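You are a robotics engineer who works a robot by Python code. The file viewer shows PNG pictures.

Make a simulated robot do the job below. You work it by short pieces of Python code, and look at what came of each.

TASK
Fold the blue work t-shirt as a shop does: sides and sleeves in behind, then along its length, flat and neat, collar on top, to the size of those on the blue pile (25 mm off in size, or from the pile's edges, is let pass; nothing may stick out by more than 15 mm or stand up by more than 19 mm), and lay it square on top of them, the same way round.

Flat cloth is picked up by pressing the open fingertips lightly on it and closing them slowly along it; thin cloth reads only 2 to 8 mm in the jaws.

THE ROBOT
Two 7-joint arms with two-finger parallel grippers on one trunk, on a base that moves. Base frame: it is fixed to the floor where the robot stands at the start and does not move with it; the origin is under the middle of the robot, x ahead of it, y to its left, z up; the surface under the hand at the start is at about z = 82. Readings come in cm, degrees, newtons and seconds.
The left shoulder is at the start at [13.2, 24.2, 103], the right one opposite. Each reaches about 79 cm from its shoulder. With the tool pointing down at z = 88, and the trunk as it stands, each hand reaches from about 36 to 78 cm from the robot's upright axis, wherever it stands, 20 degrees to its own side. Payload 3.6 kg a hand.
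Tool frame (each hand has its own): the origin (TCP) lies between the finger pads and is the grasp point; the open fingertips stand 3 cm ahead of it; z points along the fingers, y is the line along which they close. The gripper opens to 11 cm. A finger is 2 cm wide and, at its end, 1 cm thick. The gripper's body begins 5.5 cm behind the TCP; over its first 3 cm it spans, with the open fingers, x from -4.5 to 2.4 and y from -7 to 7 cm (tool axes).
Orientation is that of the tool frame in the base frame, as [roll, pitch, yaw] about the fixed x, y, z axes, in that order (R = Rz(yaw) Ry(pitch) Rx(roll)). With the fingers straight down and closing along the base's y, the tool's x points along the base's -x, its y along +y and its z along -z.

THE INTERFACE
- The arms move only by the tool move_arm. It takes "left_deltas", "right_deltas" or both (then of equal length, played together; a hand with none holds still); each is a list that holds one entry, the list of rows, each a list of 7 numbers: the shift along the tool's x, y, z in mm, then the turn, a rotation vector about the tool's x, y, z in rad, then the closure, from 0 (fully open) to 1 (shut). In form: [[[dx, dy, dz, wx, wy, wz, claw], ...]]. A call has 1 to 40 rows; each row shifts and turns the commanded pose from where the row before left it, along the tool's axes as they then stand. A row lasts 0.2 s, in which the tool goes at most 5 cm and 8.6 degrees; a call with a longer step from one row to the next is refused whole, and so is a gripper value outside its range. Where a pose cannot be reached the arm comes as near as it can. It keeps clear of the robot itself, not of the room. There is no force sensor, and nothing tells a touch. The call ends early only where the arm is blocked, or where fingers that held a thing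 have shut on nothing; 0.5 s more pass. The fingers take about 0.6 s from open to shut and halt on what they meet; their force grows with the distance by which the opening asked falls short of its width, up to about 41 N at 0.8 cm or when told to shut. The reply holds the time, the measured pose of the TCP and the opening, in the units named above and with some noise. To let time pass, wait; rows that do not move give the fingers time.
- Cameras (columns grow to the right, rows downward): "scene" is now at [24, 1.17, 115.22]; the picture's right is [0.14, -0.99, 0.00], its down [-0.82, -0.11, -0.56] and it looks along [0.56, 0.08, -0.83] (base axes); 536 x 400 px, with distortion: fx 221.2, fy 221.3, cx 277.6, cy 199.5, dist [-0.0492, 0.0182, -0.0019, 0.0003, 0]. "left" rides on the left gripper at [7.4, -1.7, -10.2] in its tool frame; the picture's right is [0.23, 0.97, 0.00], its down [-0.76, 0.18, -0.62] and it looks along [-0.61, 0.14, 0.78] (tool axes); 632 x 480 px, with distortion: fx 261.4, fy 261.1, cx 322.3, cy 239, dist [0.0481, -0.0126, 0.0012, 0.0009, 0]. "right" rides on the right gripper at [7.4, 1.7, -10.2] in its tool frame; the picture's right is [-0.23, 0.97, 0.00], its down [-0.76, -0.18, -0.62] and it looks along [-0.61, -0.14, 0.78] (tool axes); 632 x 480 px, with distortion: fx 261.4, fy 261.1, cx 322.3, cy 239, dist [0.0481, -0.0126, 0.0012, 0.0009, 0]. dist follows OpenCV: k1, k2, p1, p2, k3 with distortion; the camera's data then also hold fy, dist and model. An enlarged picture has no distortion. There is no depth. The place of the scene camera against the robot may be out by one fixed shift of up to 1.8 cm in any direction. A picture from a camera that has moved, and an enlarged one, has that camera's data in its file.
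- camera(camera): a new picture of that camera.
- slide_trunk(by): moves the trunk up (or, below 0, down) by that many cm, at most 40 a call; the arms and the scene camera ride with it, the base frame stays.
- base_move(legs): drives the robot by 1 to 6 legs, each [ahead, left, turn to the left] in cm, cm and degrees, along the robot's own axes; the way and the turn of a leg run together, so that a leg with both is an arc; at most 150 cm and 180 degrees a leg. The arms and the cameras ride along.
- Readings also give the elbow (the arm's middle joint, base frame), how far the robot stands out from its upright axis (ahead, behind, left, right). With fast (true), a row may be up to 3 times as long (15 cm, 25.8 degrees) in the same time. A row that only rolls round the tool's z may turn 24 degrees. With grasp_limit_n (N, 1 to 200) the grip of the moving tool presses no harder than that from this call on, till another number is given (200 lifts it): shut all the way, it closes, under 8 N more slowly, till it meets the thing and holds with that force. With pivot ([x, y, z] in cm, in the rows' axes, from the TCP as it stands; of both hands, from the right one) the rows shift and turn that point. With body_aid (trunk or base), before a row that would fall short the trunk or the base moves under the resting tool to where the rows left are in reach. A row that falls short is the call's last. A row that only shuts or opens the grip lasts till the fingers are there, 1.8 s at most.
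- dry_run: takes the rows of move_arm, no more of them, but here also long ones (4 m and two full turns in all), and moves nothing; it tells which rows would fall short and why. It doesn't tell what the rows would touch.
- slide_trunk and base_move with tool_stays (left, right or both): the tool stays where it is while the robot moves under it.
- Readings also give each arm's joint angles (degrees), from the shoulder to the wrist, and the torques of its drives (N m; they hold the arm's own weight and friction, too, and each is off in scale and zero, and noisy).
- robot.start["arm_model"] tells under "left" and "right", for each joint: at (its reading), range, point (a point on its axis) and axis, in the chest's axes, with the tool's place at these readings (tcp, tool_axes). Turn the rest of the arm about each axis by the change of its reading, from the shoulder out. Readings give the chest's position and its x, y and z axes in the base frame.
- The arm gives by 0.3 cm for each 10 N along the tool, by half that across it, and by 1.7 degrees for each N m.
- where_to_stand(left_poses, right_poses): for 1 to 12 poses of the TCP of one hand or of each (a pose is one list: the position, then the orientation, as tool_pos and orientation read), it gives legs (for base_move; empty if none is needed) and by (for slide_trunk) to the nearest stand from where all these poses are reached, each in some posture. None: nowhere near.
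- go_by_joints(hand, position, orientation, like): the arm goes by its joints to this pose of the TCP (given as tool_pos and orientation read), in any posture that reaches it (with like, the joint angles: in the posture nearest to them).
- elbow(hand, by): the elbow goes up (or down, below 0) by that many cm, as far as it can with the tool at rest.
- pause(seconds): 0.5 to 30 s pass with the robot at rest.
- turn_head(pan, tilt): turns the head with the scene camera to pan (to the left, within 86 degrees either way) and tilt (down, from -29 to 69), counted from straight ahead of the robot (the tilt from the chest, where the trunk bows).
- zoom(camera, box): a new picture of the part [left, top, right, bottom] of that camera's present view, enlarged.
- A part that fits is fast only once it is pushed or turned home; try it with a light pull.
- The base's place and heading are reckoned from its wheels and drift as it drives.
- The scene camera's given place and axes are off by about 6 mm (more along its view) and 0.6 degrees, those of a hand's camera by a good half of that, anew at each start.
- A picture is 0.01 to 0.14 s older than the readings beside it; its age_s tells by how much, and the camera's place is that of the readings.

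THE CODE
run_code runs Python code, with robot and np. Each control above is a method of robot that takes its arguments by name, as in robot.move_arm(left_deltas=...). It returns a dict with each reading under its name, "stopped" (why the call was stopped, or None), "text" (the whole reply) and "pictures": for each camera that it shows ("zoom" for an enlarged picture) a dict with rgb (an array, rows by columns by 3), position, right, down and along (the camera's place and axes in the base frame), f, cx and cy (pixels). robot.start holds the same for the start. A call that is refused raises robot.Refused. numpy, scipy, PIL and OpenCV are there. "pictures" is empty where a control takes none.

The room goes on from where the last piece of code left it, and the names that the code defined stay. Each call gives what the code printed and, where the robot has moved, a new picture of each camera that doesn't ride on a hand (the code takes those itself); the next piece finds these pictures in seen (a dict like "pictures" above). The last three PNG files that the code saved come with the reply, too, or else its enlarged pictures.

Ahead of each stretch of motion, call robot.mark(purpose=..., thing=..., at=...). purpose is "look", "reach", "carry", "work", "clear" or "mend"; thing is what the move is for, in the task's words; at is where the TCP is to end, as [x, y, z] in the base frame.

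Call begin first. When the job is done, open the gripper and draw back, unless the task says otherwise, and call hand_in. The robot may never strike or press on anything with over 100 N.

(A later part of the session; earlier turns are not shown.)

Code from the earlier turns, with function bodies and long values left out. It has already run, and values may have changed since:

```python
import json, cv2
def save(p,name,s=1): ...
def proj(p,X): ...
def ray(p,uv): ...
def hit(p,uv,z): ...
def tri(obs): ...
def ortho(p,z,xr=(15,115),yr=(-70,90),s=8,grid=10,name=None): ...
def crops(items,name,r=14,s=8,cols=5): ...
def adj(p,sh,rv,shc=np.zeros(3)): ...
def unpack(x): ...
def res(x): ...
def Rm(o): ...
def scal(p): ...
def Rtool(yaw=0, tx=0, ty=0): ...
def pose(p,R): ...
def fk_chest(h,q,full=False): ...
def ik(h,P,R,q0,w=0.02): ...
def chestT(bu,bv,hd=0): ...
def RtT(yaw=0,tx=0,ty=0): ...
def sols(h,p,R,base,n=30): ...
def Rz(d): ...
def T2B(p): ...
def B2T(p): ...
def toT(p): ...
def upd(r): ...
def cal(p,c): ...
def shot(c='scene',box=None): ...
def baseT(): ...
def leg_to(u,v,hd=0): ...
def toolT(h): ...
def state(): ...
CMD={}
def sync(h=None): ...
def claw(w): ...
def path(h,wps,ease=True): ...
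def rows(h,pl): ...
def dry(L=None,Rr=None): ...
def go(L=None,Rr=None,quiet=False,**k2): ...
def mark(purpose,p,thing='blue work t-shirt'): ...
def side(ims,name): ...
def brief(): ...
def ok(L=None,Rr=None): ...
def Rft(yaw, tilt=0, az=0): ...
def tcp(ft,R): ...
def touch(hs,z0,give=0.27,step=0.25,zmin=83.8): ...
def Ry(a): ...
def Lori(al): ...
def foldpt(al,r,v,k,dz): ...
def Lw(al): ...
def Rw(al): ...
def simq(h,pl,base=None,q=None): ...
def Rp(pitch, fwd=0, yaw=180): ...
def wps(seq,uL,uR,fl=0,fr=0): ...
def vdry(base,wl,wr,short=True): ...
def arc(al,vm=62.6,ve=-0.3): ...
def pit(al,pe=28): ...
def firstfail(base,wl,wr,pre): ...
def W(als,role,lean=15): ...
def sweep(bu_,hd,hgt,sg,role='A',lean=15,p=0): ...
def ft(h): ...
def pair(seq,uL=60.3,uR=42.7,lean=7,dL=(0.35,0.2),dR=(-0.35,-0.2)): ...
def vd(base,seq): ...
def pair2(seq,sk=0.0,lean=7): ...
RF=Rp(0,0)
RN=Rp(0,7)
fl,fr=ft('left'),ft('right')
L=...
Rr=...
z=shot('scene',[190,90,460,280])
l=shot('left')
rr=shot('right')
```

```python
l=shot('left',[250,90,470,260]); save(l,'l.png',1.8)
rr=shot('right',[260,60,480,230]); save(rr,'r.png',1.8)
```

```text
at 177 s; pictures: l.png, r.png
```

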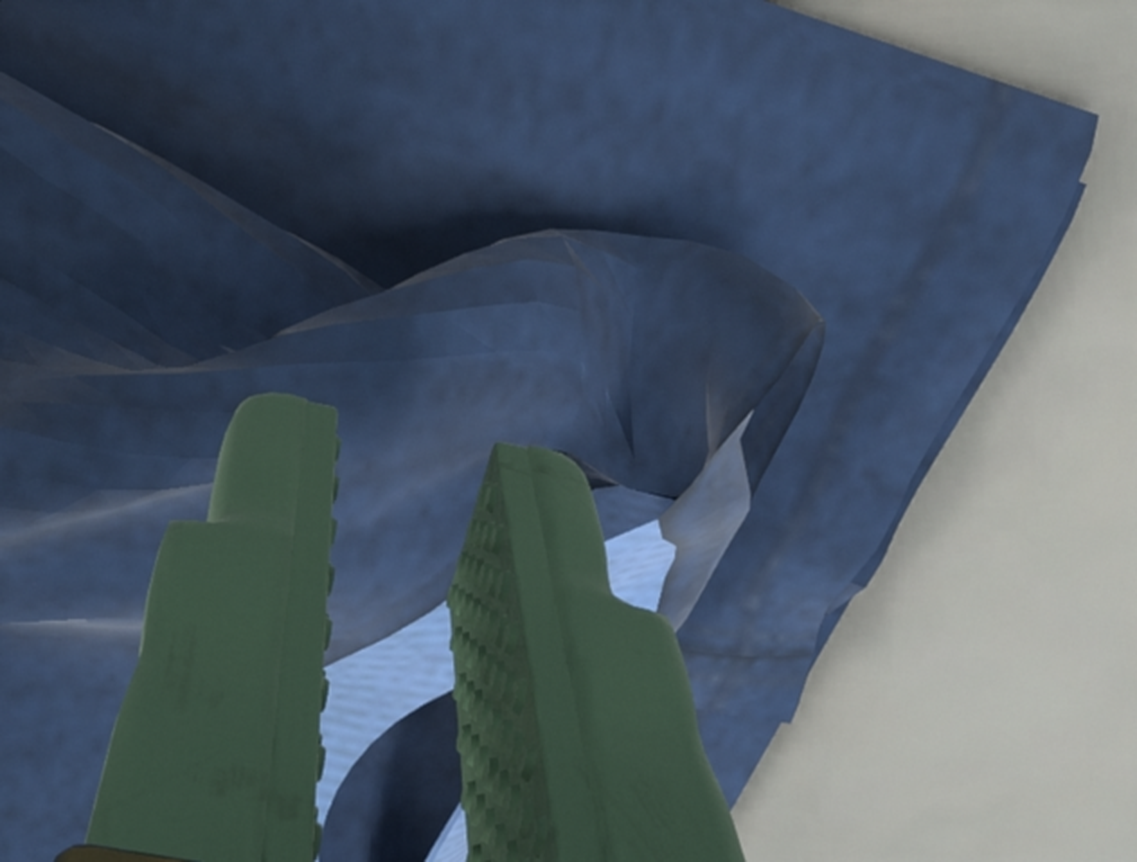

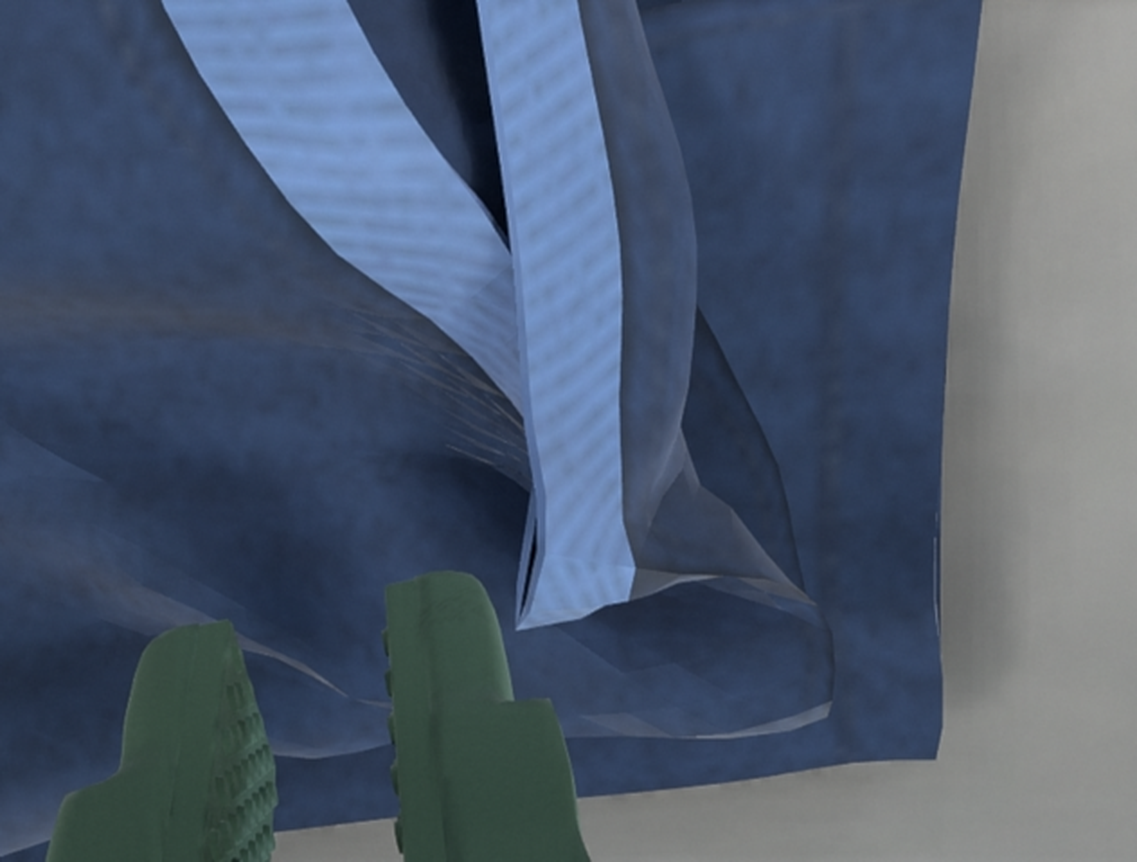

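```python
mark('work',[41.8,3,86],'collar of the blue work t-shirt')
RH=Rft(268); RV=Rft(180)
L=path('left',[(7,[56,25,93],Rft(225),claw(7)),(7,[52,33.5,88.5],RH,claw(11))])
Rr=path('right',[(7,[42.6,12.8,91.5],Rft(180,3,0),claw(0.5)),(7,[43,13,88.5],RV,1.0)])
assert ok(L,Rr); go(L,Rr,quiet=True)
touch({'left':(52,33.5)},{'left':86.1},give=0.2,step=0.25,zmin=84.8)
Rr=path('right',[(3,[43,12.6,86.2],None,None),(7,[42.4,7,86.1],None,None)])
go(None,Rr,quiet=True); brief()
z=shot('scene',[190,90,460,280]); save(z,'s.png',2)
rr=shot('right'); save(rr,'r.png',1.6)
```

```text
l z=86.16 cmd=86.10 w=11.0 tq=[15.59, -0.44, 5.29, 0.17, 0.01, 0.16] | r z=88.52 cmd=88.50 w=0.0 tq=[13.18, 1.31, 6.44, -0.46, 0.04, 0.11]
l z=86.08 cmd=85.85 w=11.0 tq=[14.8, -1.02, 4.9, 0.02, 0.06, 0.17] | r z=88.51 cmd=88.50 w=0.0 tq=[13.48, 0.54, 6.48, -0.67, 0.06, 0.14]
l z=86.05 cmd=85.85 w=11.0 tq=[15.16, -0.45, 4.83, -0.12, -0.01, 0.13] | r z=86.07 cmd=86.10 w=0.0 tq=[13.51, 0.05, 5.97, -0.44, 0.03, 0.19]
at 184 s; pictures: scene, s.png, r.png
```

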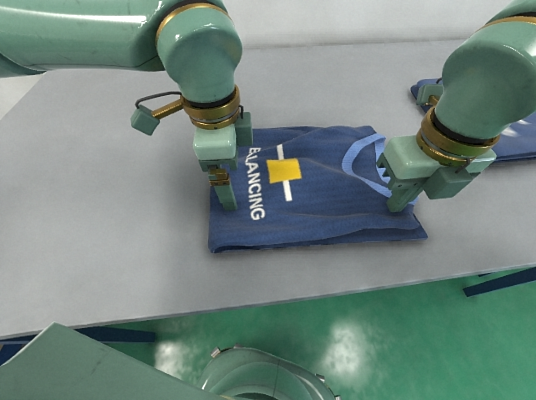

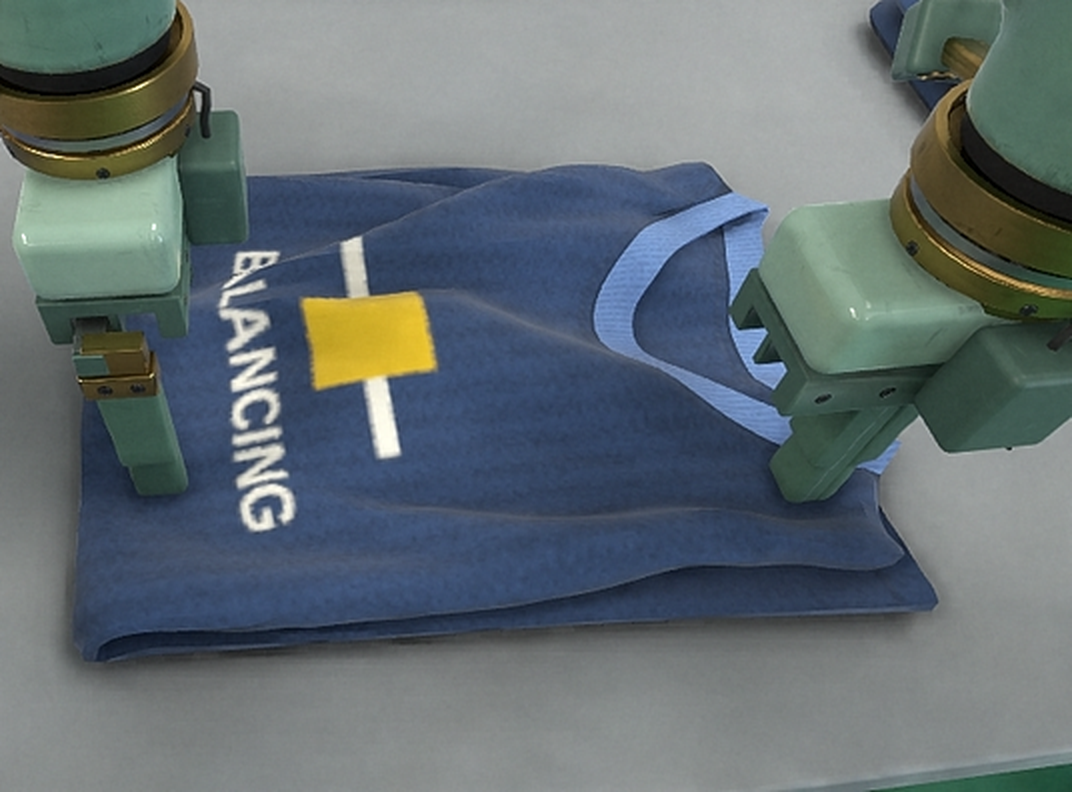

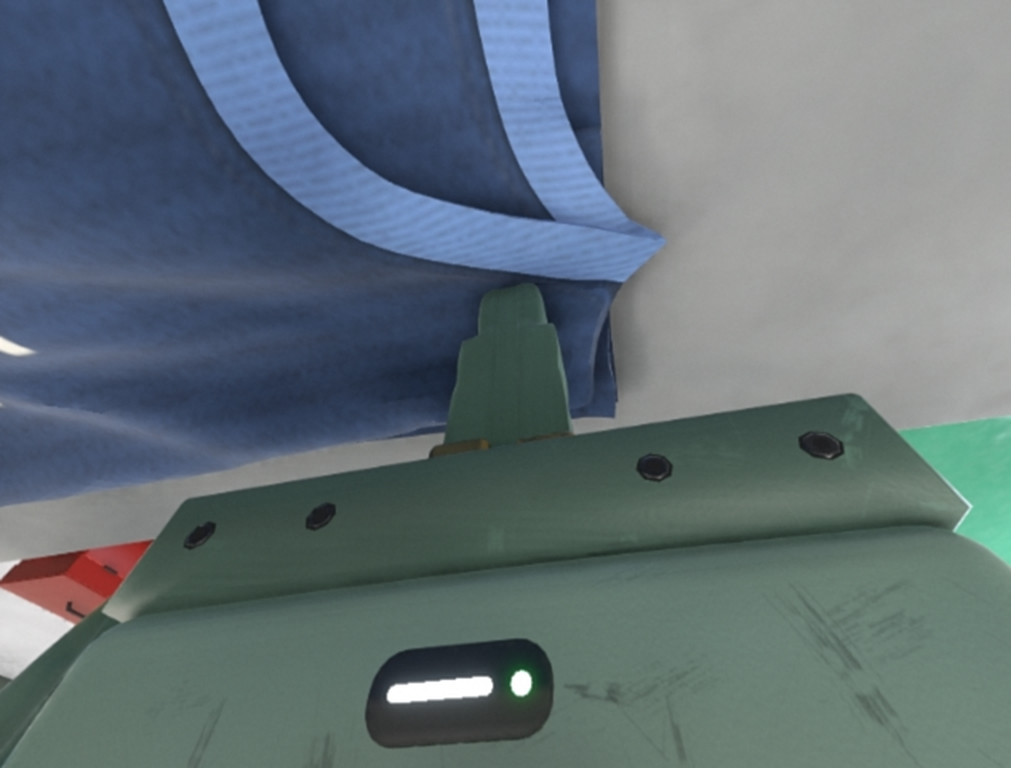

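```python
mark('work',[60,14,86],'far shoulder of the blue work t-shirt')
RT2=Rft(180,12,0)
Rr=path('right',[(3,[42.6,6.8,89.5],None,None),(8,tcp([57.5,12,93],RT2),RT2,None)])
assert ok(None,Rr); go(None,Rr,quiet=True)
z=shot('scene',[190,90,460,280]); save(z,'s.png',2)
rr=shot('right'); save(rr,'r.png',1.6)
side([ortho(z,83.7,xr=(32,70),yr=(-2,40),s=15,grid=2),ortho(rr,83.7,xr=(32,70),yr=(-2,40),s=15,grid=2)],'o0.png')
```

```text
at 188 s; pictures: scene, s.png, r.png, o0.png
```

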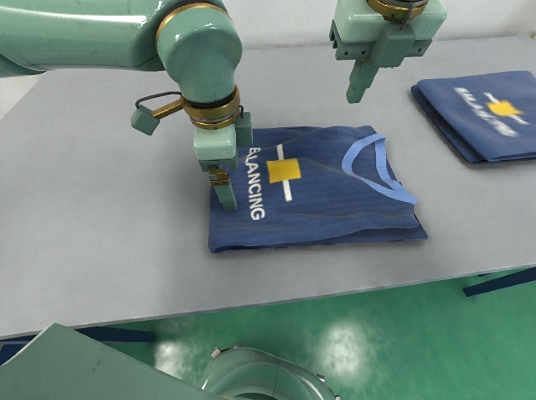

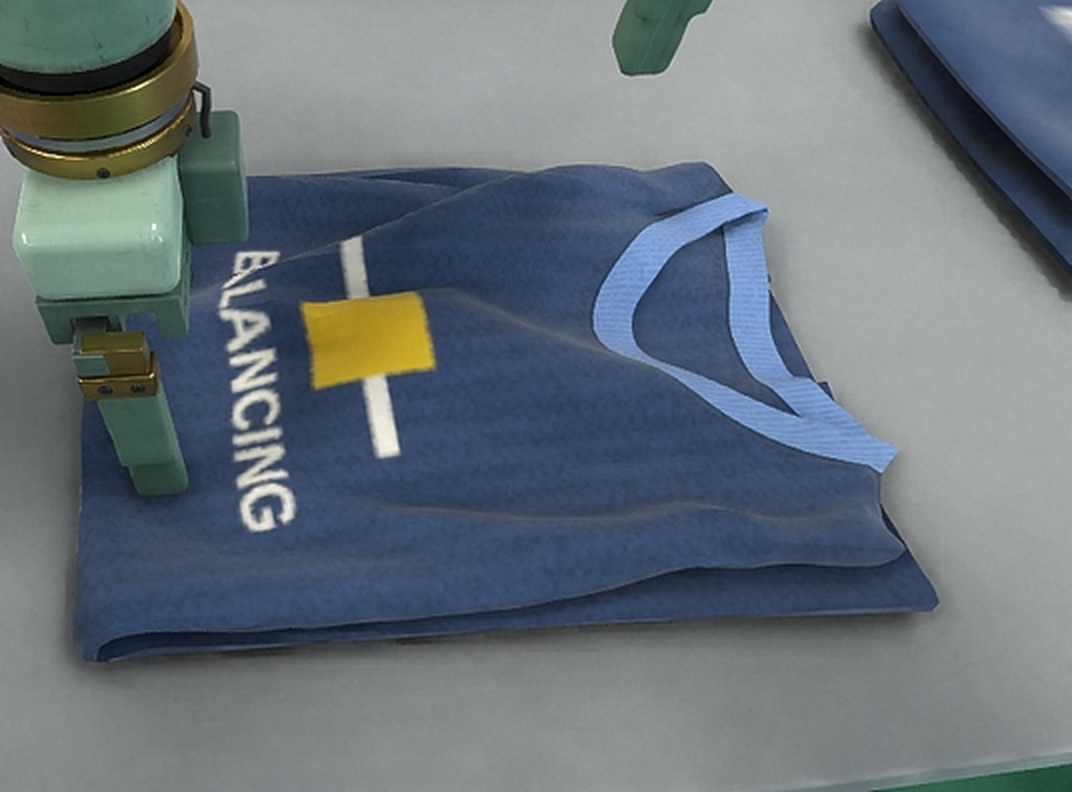

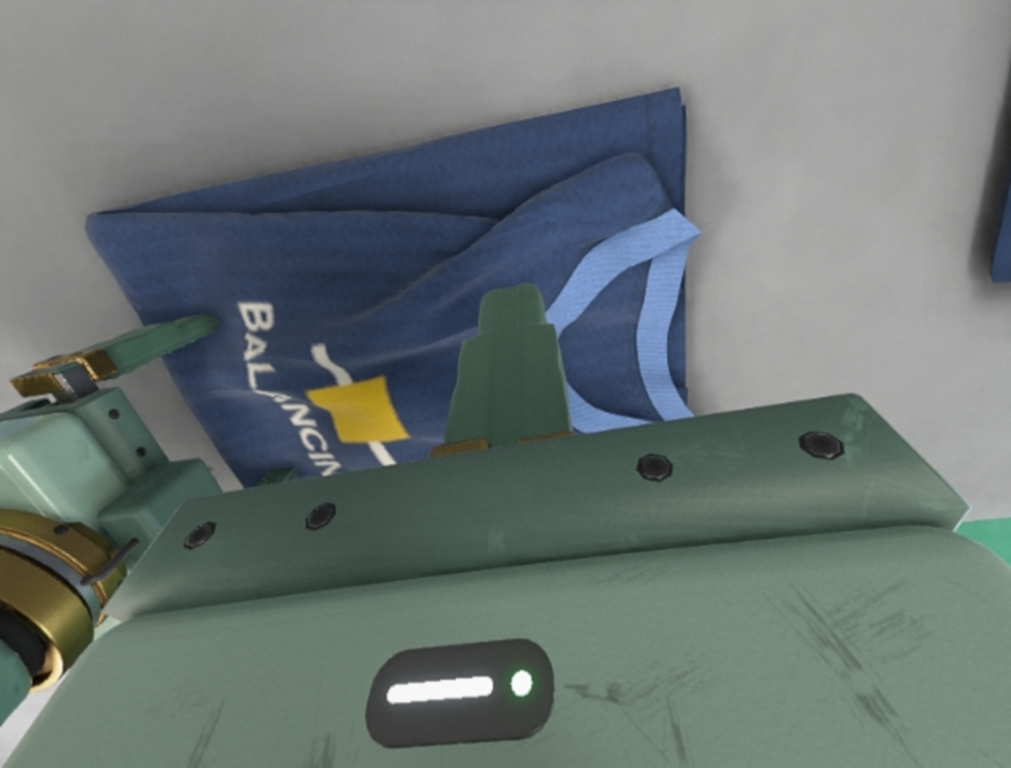

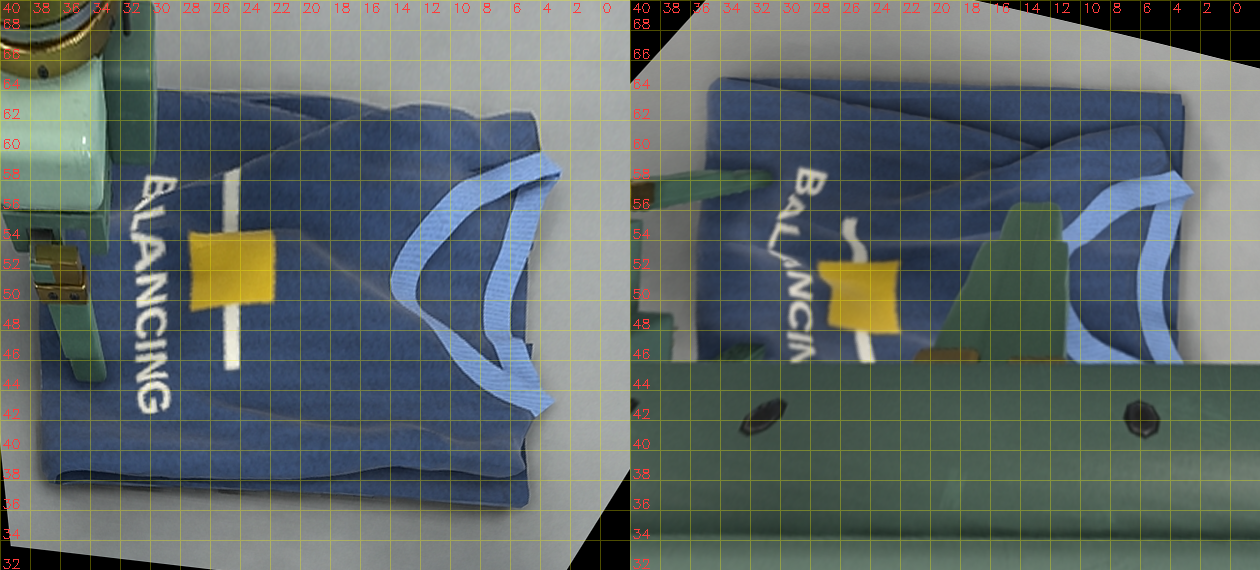

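```python
mark('work',[64.3,18,86.4],'top half of the blue work t-shirt')
RF=Rft(180); RN=Rft(180,4,0)
L=path('left',[(3,[52,33.5,90],None,None),(8,[59,24,93],Rft(205),claw(4)),(5,[61.2,18.3,89],RF,claw(2))])
Rr=path('right',[(3,CMD['right'][0]+[-2,-1,0],None,None),(8,tcp([42,11.5,90],RN),RN,claw(5)),(5,tcp([40.2,12,85.6],RN),RN,claw(5))])
dry(L,Rr); assert ok(L,Rr); go(L,Rr,quiet=True)
l=shot('left'); rr=shot('right'); side([l['rgb'],rr['rgb']],'h.png')
side([ortho(l,83.8,xr=(48,70),yr=(2,32),s=20,grid=2),ortho(rr,83.8,xr=(32,54),yr=(-2,28),s=20,grid=2)],'o0.png')
```

```text
left_deltas 16 max step 19.8 7.9
right_deltas 16 max step 21.2 1.0
every row is in reach
at 191 s; pictures: scene, h.png, o0.png
```

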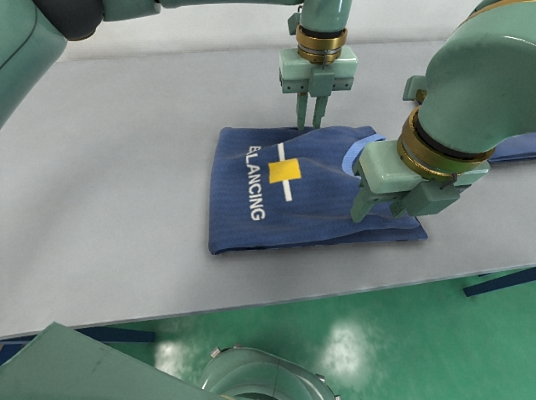

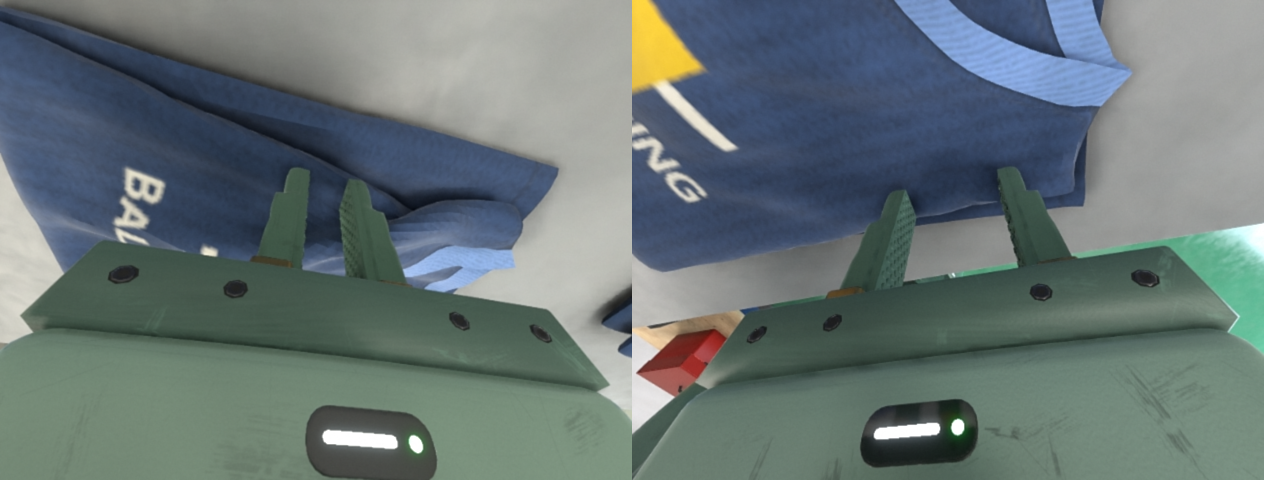

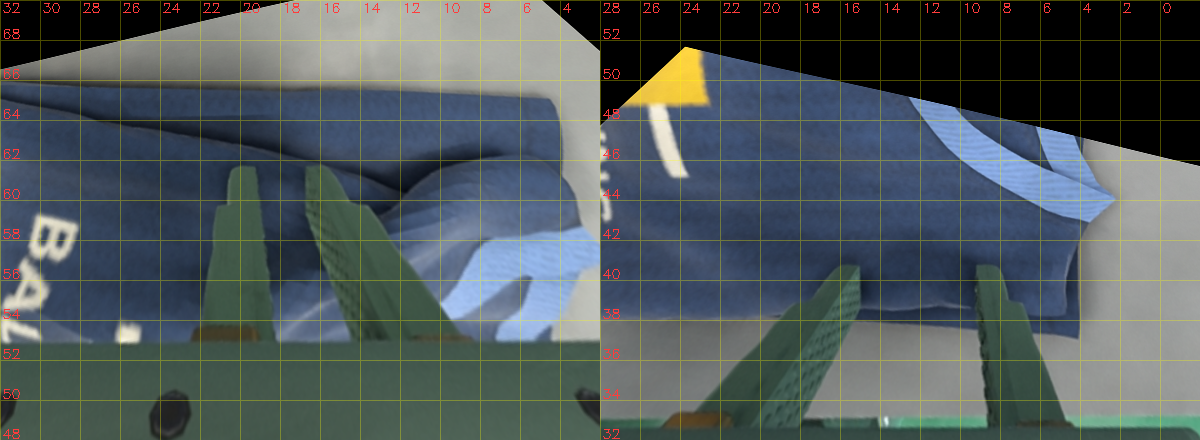

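```python
L=path('left',[(3,[60.5,17.5,86.45],None,None),(8,[64.1,16.8,86.35],None,None)])
Rr=path('right',[(3,tcp([40.7,12,82.95],RN),None,None),(8,tcp([39.7,11.8,82.9],RN),None,None)])
assert ok(L,Rr); go(L,Rr,quiet=True); brief()
l=shot('left'); rr=shot('right'); side([l['rgb'],rr['rgb']],'h.png')
z=shot('scene',[190,90,460,280]); save(z,'s.png',2)
side([ortho(l,83.8,xr=(48,70),yr=(2,32),s=20,grid=2),ortho(rr,83.8,xr=(32,54),yr=(-2,28),s=20,grid=2)],'o0.png')
```

```text
l z=86.38 cmd=86.35 w=1.97 tq=[24.09, -0.04, 6.01, -0.67, -0.03, 0.11] | r z=85.82 cmd=85.89 w=5.0 tq=[12.37, 0.22, 5.49, -0.34, 0.29, 0.25]
at 195 s; pictures: scene, h.png, s.png, o0.png
```

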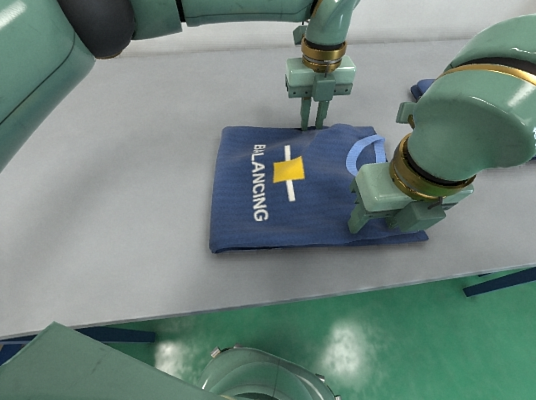

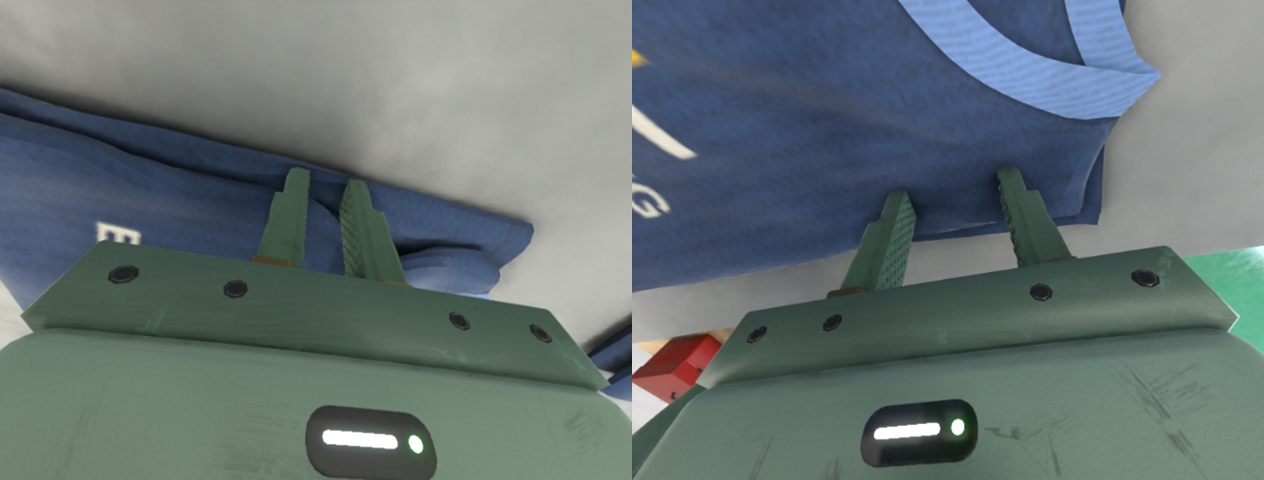

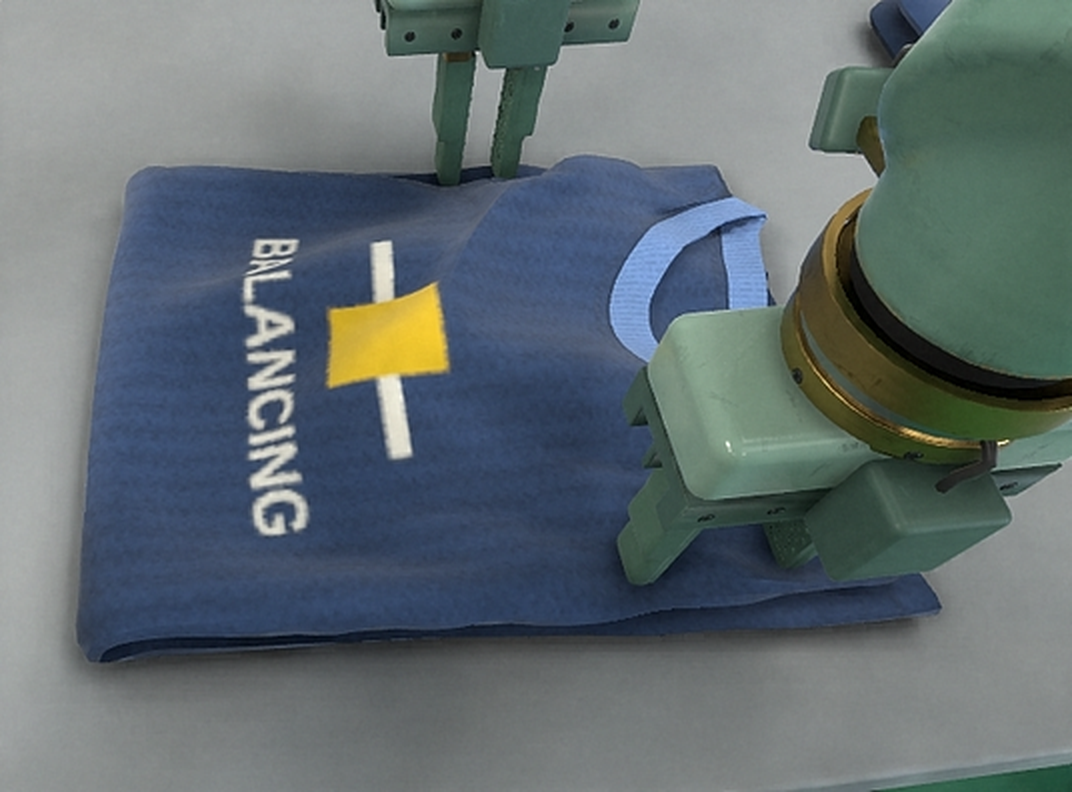

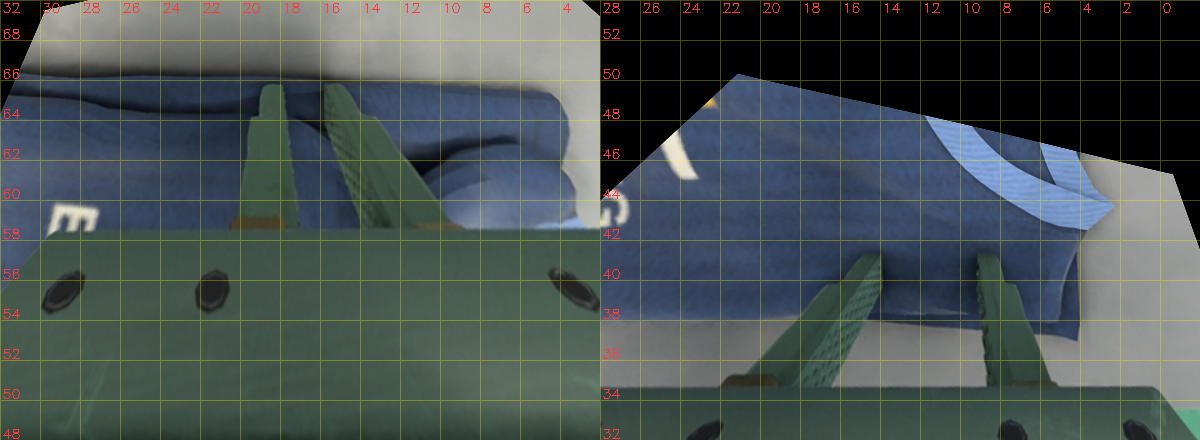

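```python
L=path('left',[(3,[64,16.8,90],None,None),(5,[62,8.5,92],None,claw(2))])
assert ok(L); go(L,quiet=True)
l=shot('left',[170,60,470,290]); save(l,'l.png',1.8)
z=shot('scene',[270,95,420,195]); save(z,'s.png',2)
ortho(shot('left'),84,xr=(50,70),yr=(-2,24),s=30,grid=2,name='o0.png')
```

```text
at 197 s; pictures: scene, l.png, s.png, o0.png
```

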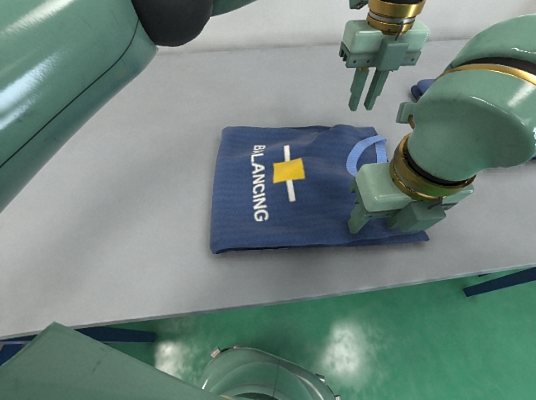

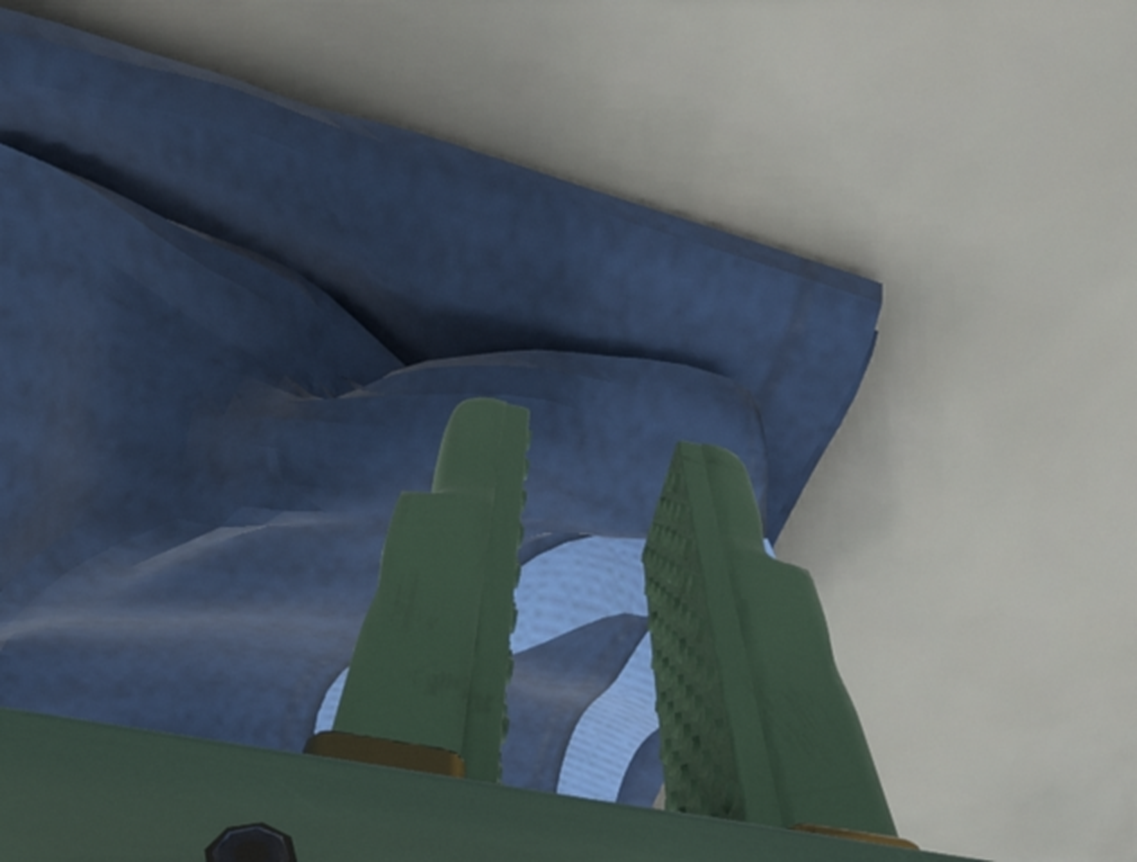

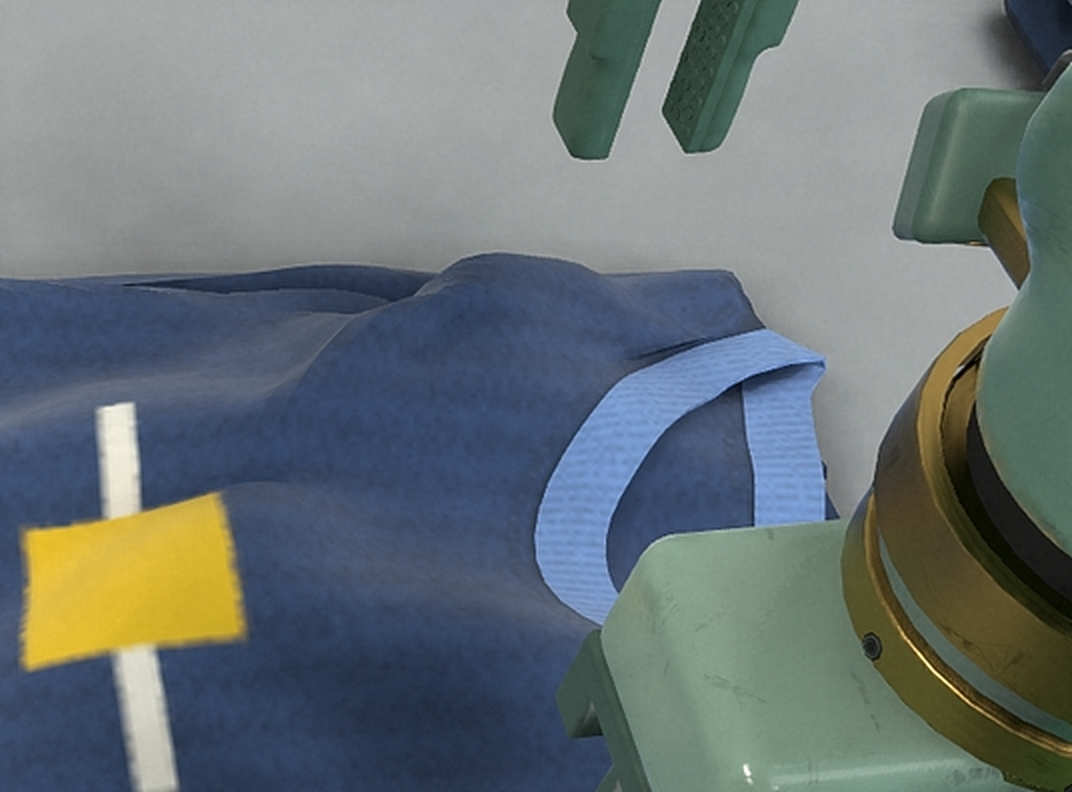

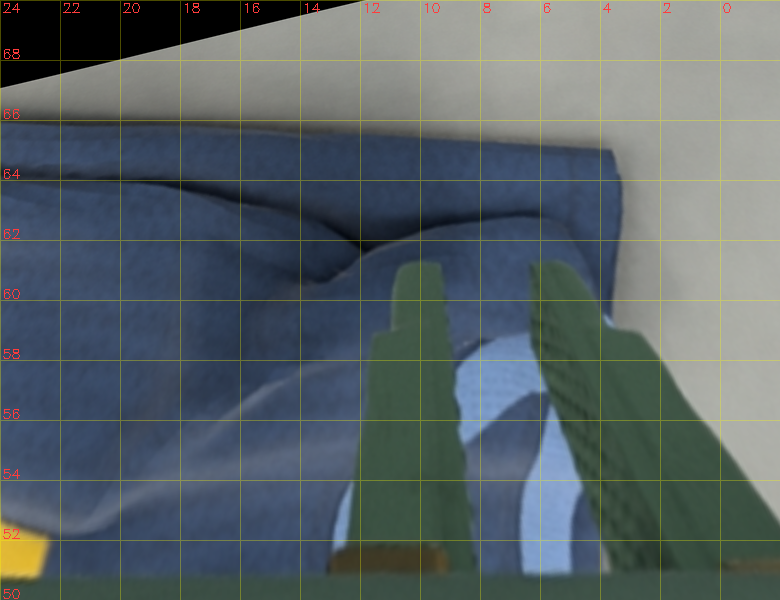

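```python
L=path('left',[(4,[59.2,9.8,89.2],None,claw(4)),(4,[60.8,9.4,86.9],None,None),(6,[63.4,8.8,86.3],None,None),(3,[63.6,8.8,91.5],None,None)])
assert ok(L); go(L,quiet=True); brief()
l=shot('left',[100,60,470,290]); save(l,'l.png',1.8)
z=shot('scene',[190,90,460,280]); save(z,'s.png',2)
ortho(shot('left'),84,xr=(50,70),yr=(-2,36),s=30,grid=2,name='o0.png')
```

```text
l z=91.53 cmd=91.50 w=3.99 tq=[24.69, 1.63, 3.91, -1.36, 0.1, 0.28] | r z=85.81 cmd=85.89 w=5.0 tq=[12.66, 0.53, 5.63, 0.08, 0.12, 0.2]
at 201 s; pictures: scene, l.png, s.png, o0.png
```

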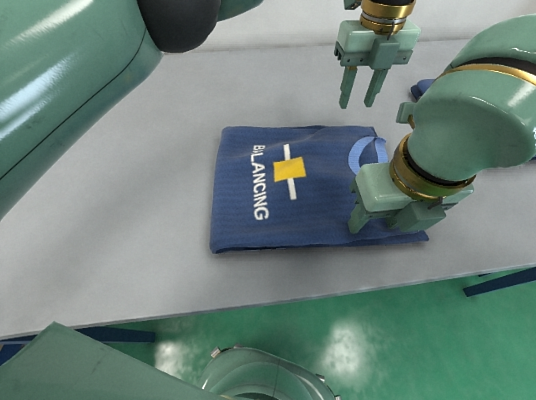

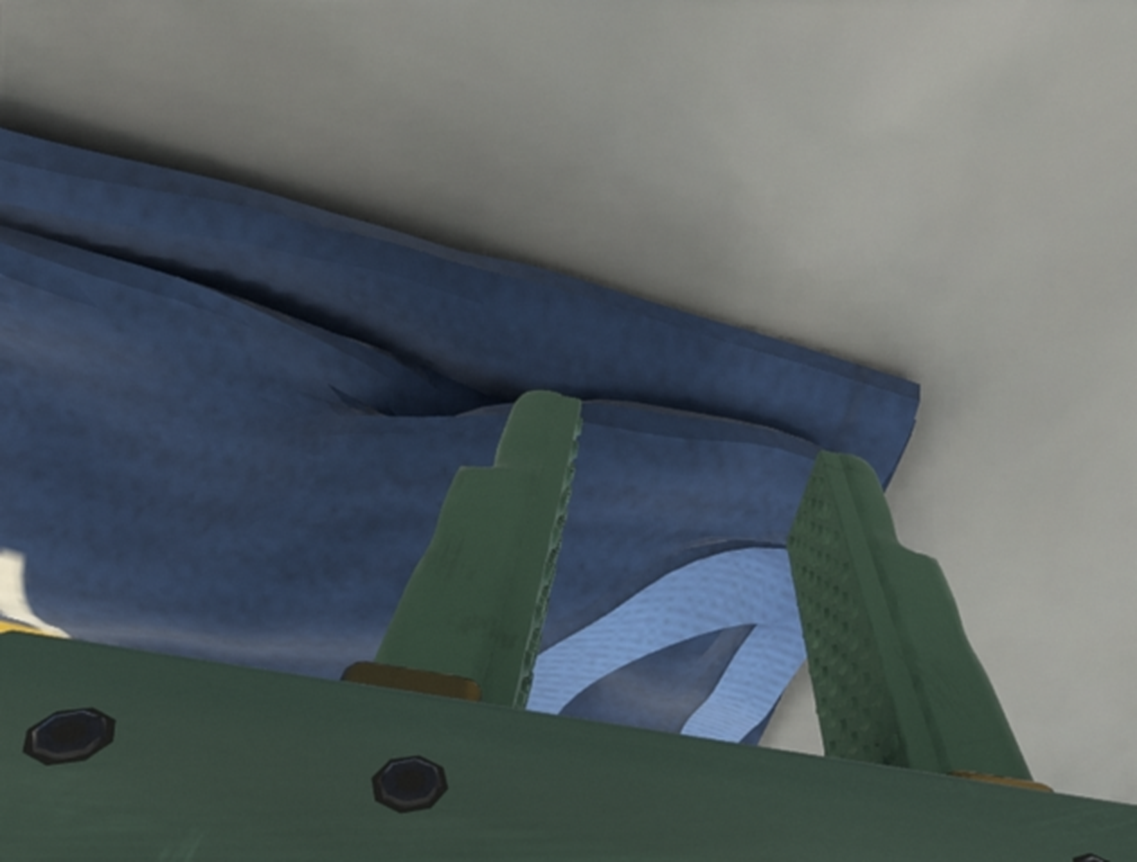

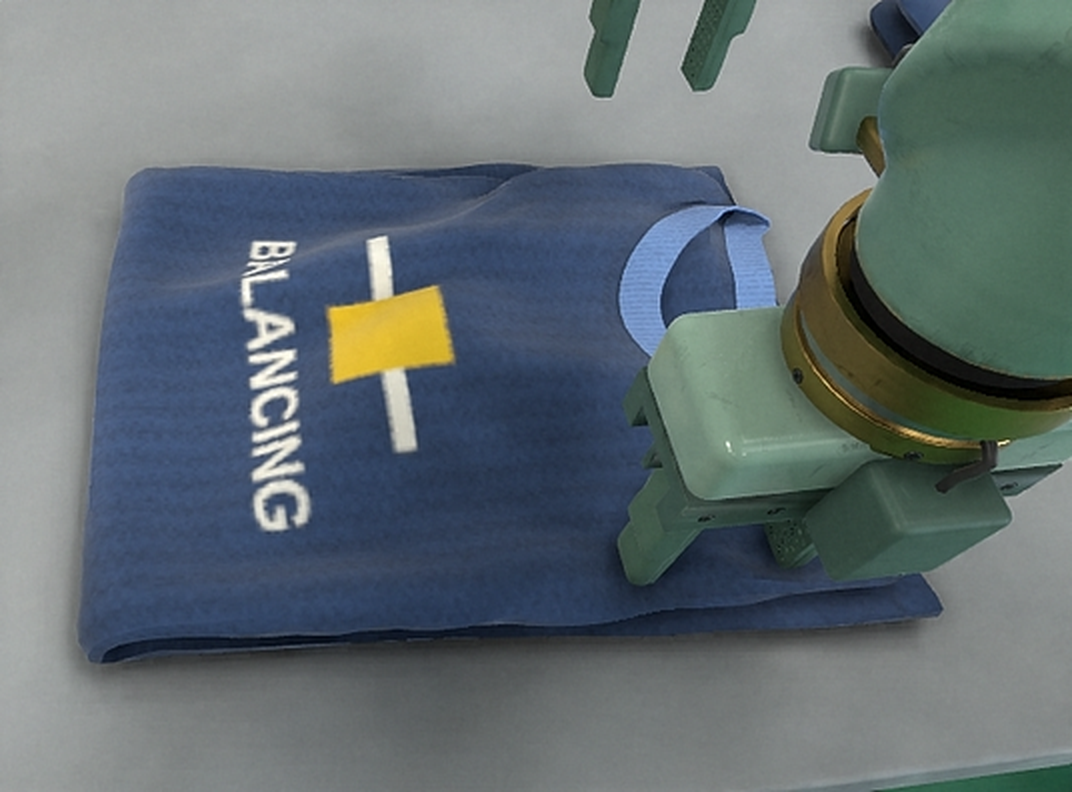

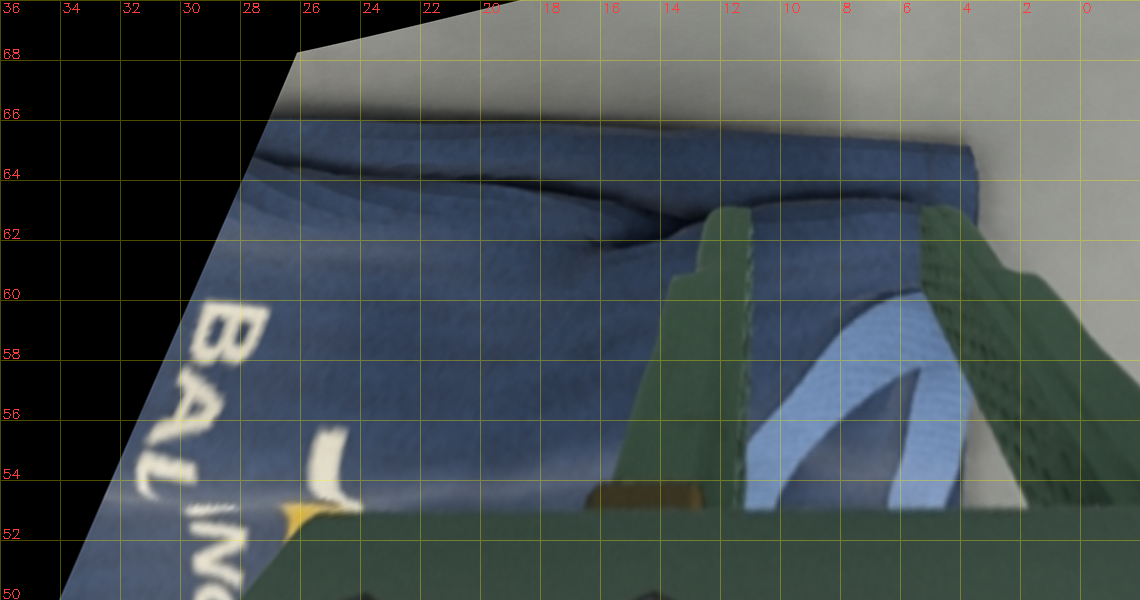

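```python
mark('clear',[58,24,100])
L=path('left',[(8,[60,24,101],None,claw(8))])
Rr=path('right',[(3,CMD['right'][0]+[0,0,4],None,None),(5,[47,2,99],Rft(180),claw(8))])
assert ok(L,Rr); go(L,Rr,quiet=True)
def zoom_on(c,xr,yr,z=84):
    p=shot(c); uv=proj(p,np.array([[x_,y_,z] for x_ in xr for y_ in yr])); H,W_=p['rgb'].shape[:2]
    uv=uv[np.isfinite(uv).all(1)]
    box=[int(max(0,uv[:,0].min())),int(max(0,uv[:,1].min())),int(min(W_,uv[:,0].max())),int(min(H,uv[:,1].max()))]
    return shot(c,box)
XR,YR=(34,68),(0,40)
zs=zoom_on('scene',XR,YR); zl=zoom_on('left',XR,YR); zr=zoom_on('right',XR,YR)
save(zs,'s.png',2); side([cv2.resize(zl['rgb'],(632,480)),cv2.resize(zr['rgb'],(632,480))],'h.png')
side([ortho(p,84,xr=XR,yr=YR,s=11,grid=2) for p in (zs,zl,zr)],'o0.png')
```

```text
at 204 s; pictures: scene, s.png, h.png, o0.png
```

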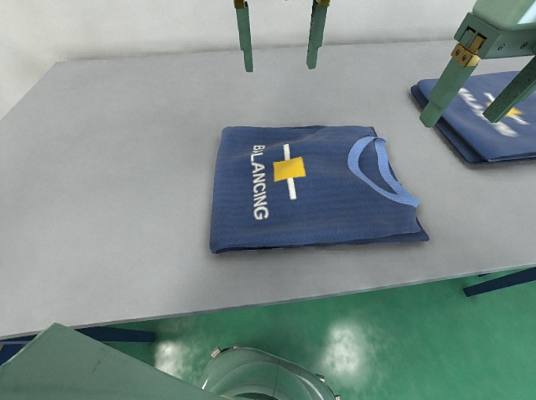

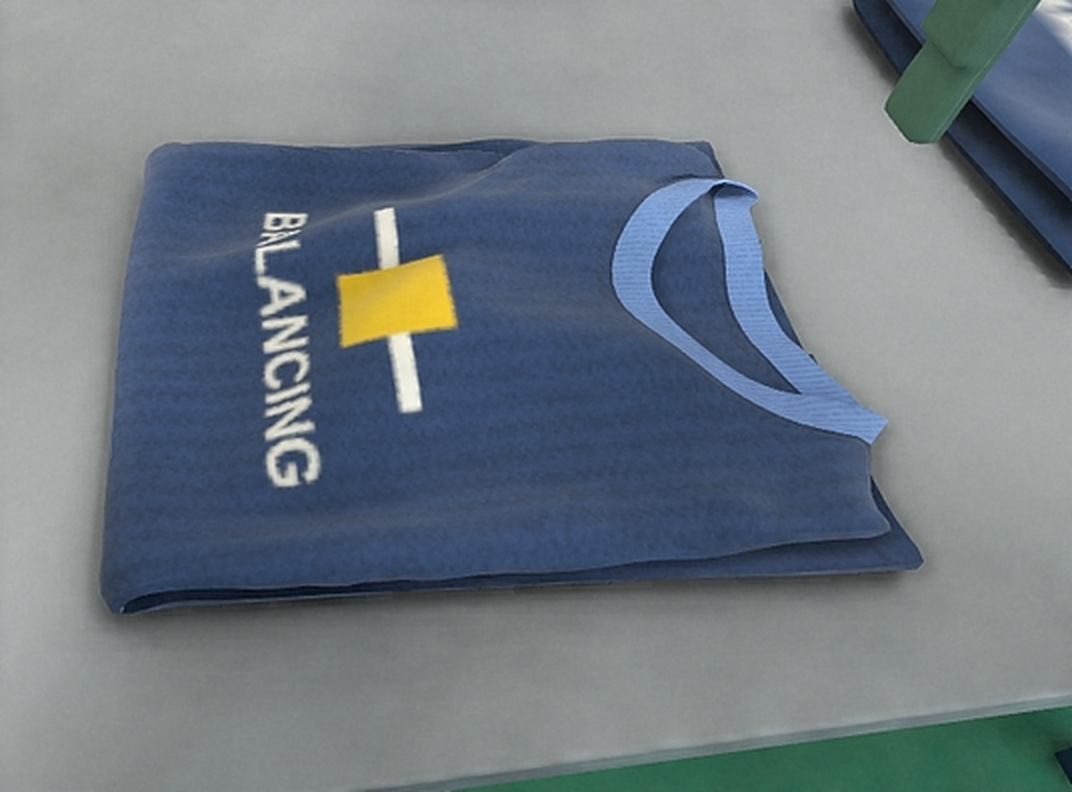

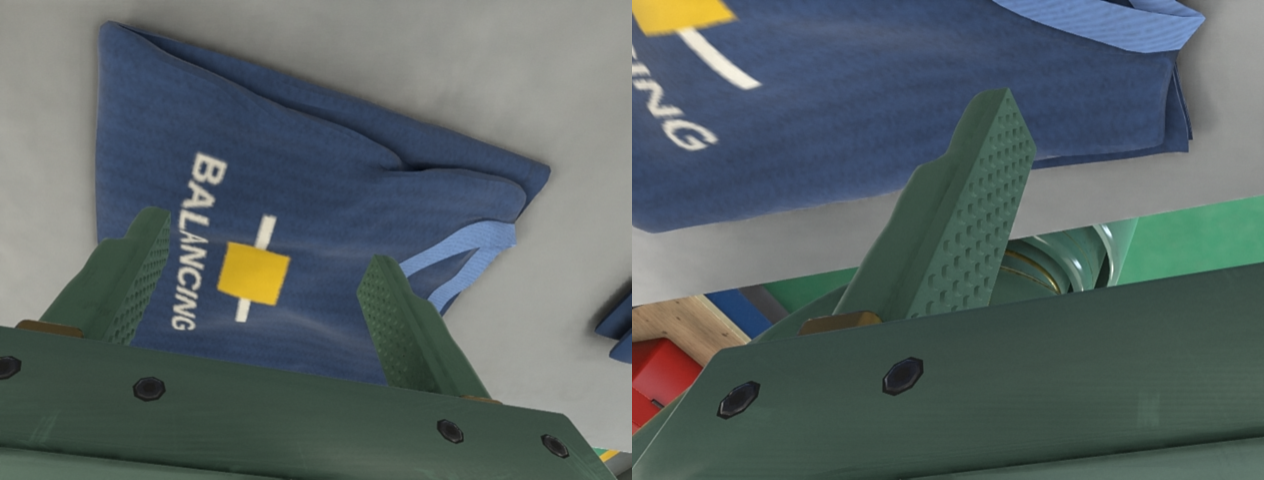

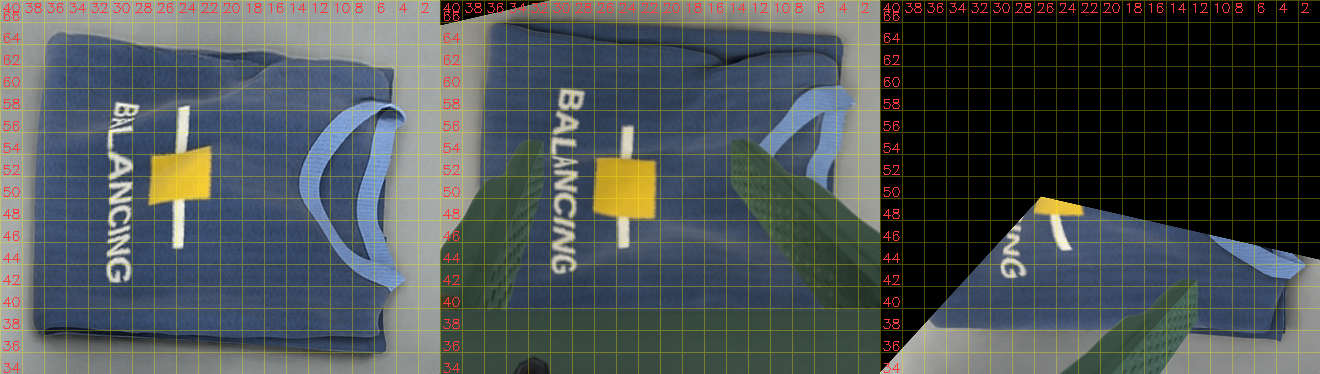

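```python
import matplotlib; matplotlib.use('Agg'); import matplotlib.pyplot as plt
from scipy.ndimage import gaussian_filter, uniform_filter, median_filter
def shifted(p,d): q=dict(p); q['position']=p['position']+np.array(d,float); return q
def feat(p,z,xr,yr,s):
    im=ortho(p,z,xr=xr,yr=yr,s=s,grid=0).astype(np.float32); g=np.log(im.mean(2)+8); valid=(im.sum(2)>0)&(im[...,2]>im[...,1]*0.6)
    green=(im[...,1]>im[...,2]*1.03)&(im[...,1]>im[...,0]*1.15)
    f=gaussian_filter(g,0.1*s)-gaussian_filter(g,0.55*s)
    f=f/np.sqrt(gaussian_filter(f*f,0.7*s)+2e-5)
    return f*((im.sum(2)>0)&~green)
def hmap(pa,pb,xr,yr,zs_,s=8,win=1.0):
    V=[]
    for z in zs_:
        a=feat(pa,z,xr,yr,s); b=feat(pb,z,xr,yr,s)
        V.append(gaussian_filter(a*b,win*s)/np.sqrt(gaussian_filter(a*a,win*s)*gaussian_filter(b*b,win*s)+1e-2))
    V=gaussian_filter(np.array(V),(0.8,0,0)); k=V.argmax(0)
    return np.array(zs_)[k],V.max(0)
ZS=np.arange(82,87.6,0.1)
for dv in (0,0.3,0.6):
    H,Cf=hmap(zs,shifted(zl,(-0.9,dv,0)),XR,YR,ZS); print(dv,Cf[20:160,30:280].mean())
def showH(H,Cf,xr,yr,name,thr=0.3,vmin=82.5,vmax=86.5):
    plt.figure(figsize=(11,8.5)); M=np.ma.masked_where(Cf<thr,H)
    plt.imshow(M,extent=[yr[1],yr[0],xr[0],xr[1]],vmin=vmin,vmax=vmax,cmap='turbo'); plt.colorbar()
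    s=H.shape[0]/(xr[1]-xr[0])
    for u in np.arange(xr[0]+1,xr[1],2):
        for v in np.arange(yr[0]+1,yr[1],2):
            i,j=int((xr[1]-u)*s),int((yr[1]-v)*s)
            if Cf[i,j]>thr: plt.text(v,u,'%.1f'%(H[i,j]-80),ha='center',va='center',fontsize=8)
    plt.tight_layout(); plt.savefig(name); plt.close()
H,Cf=hmap(zs,shifted(zl,(-0.9,0.3,0)),XR,YR,ZS); showH(H,Cf,XR,YR,'hm.png')
```

```text
Traceback (most recent call last):
  File "code79", line 2, in <module>
    import matplotlib; matplotlib.use('Agg'); import matplotlib.pyplot as plt
    ^^^^^^^^^^^^^^^^^
ModuleNotFoundError: No module named 'matplotlib'
at 204 s; pictures: none, as the robot has not moved
```

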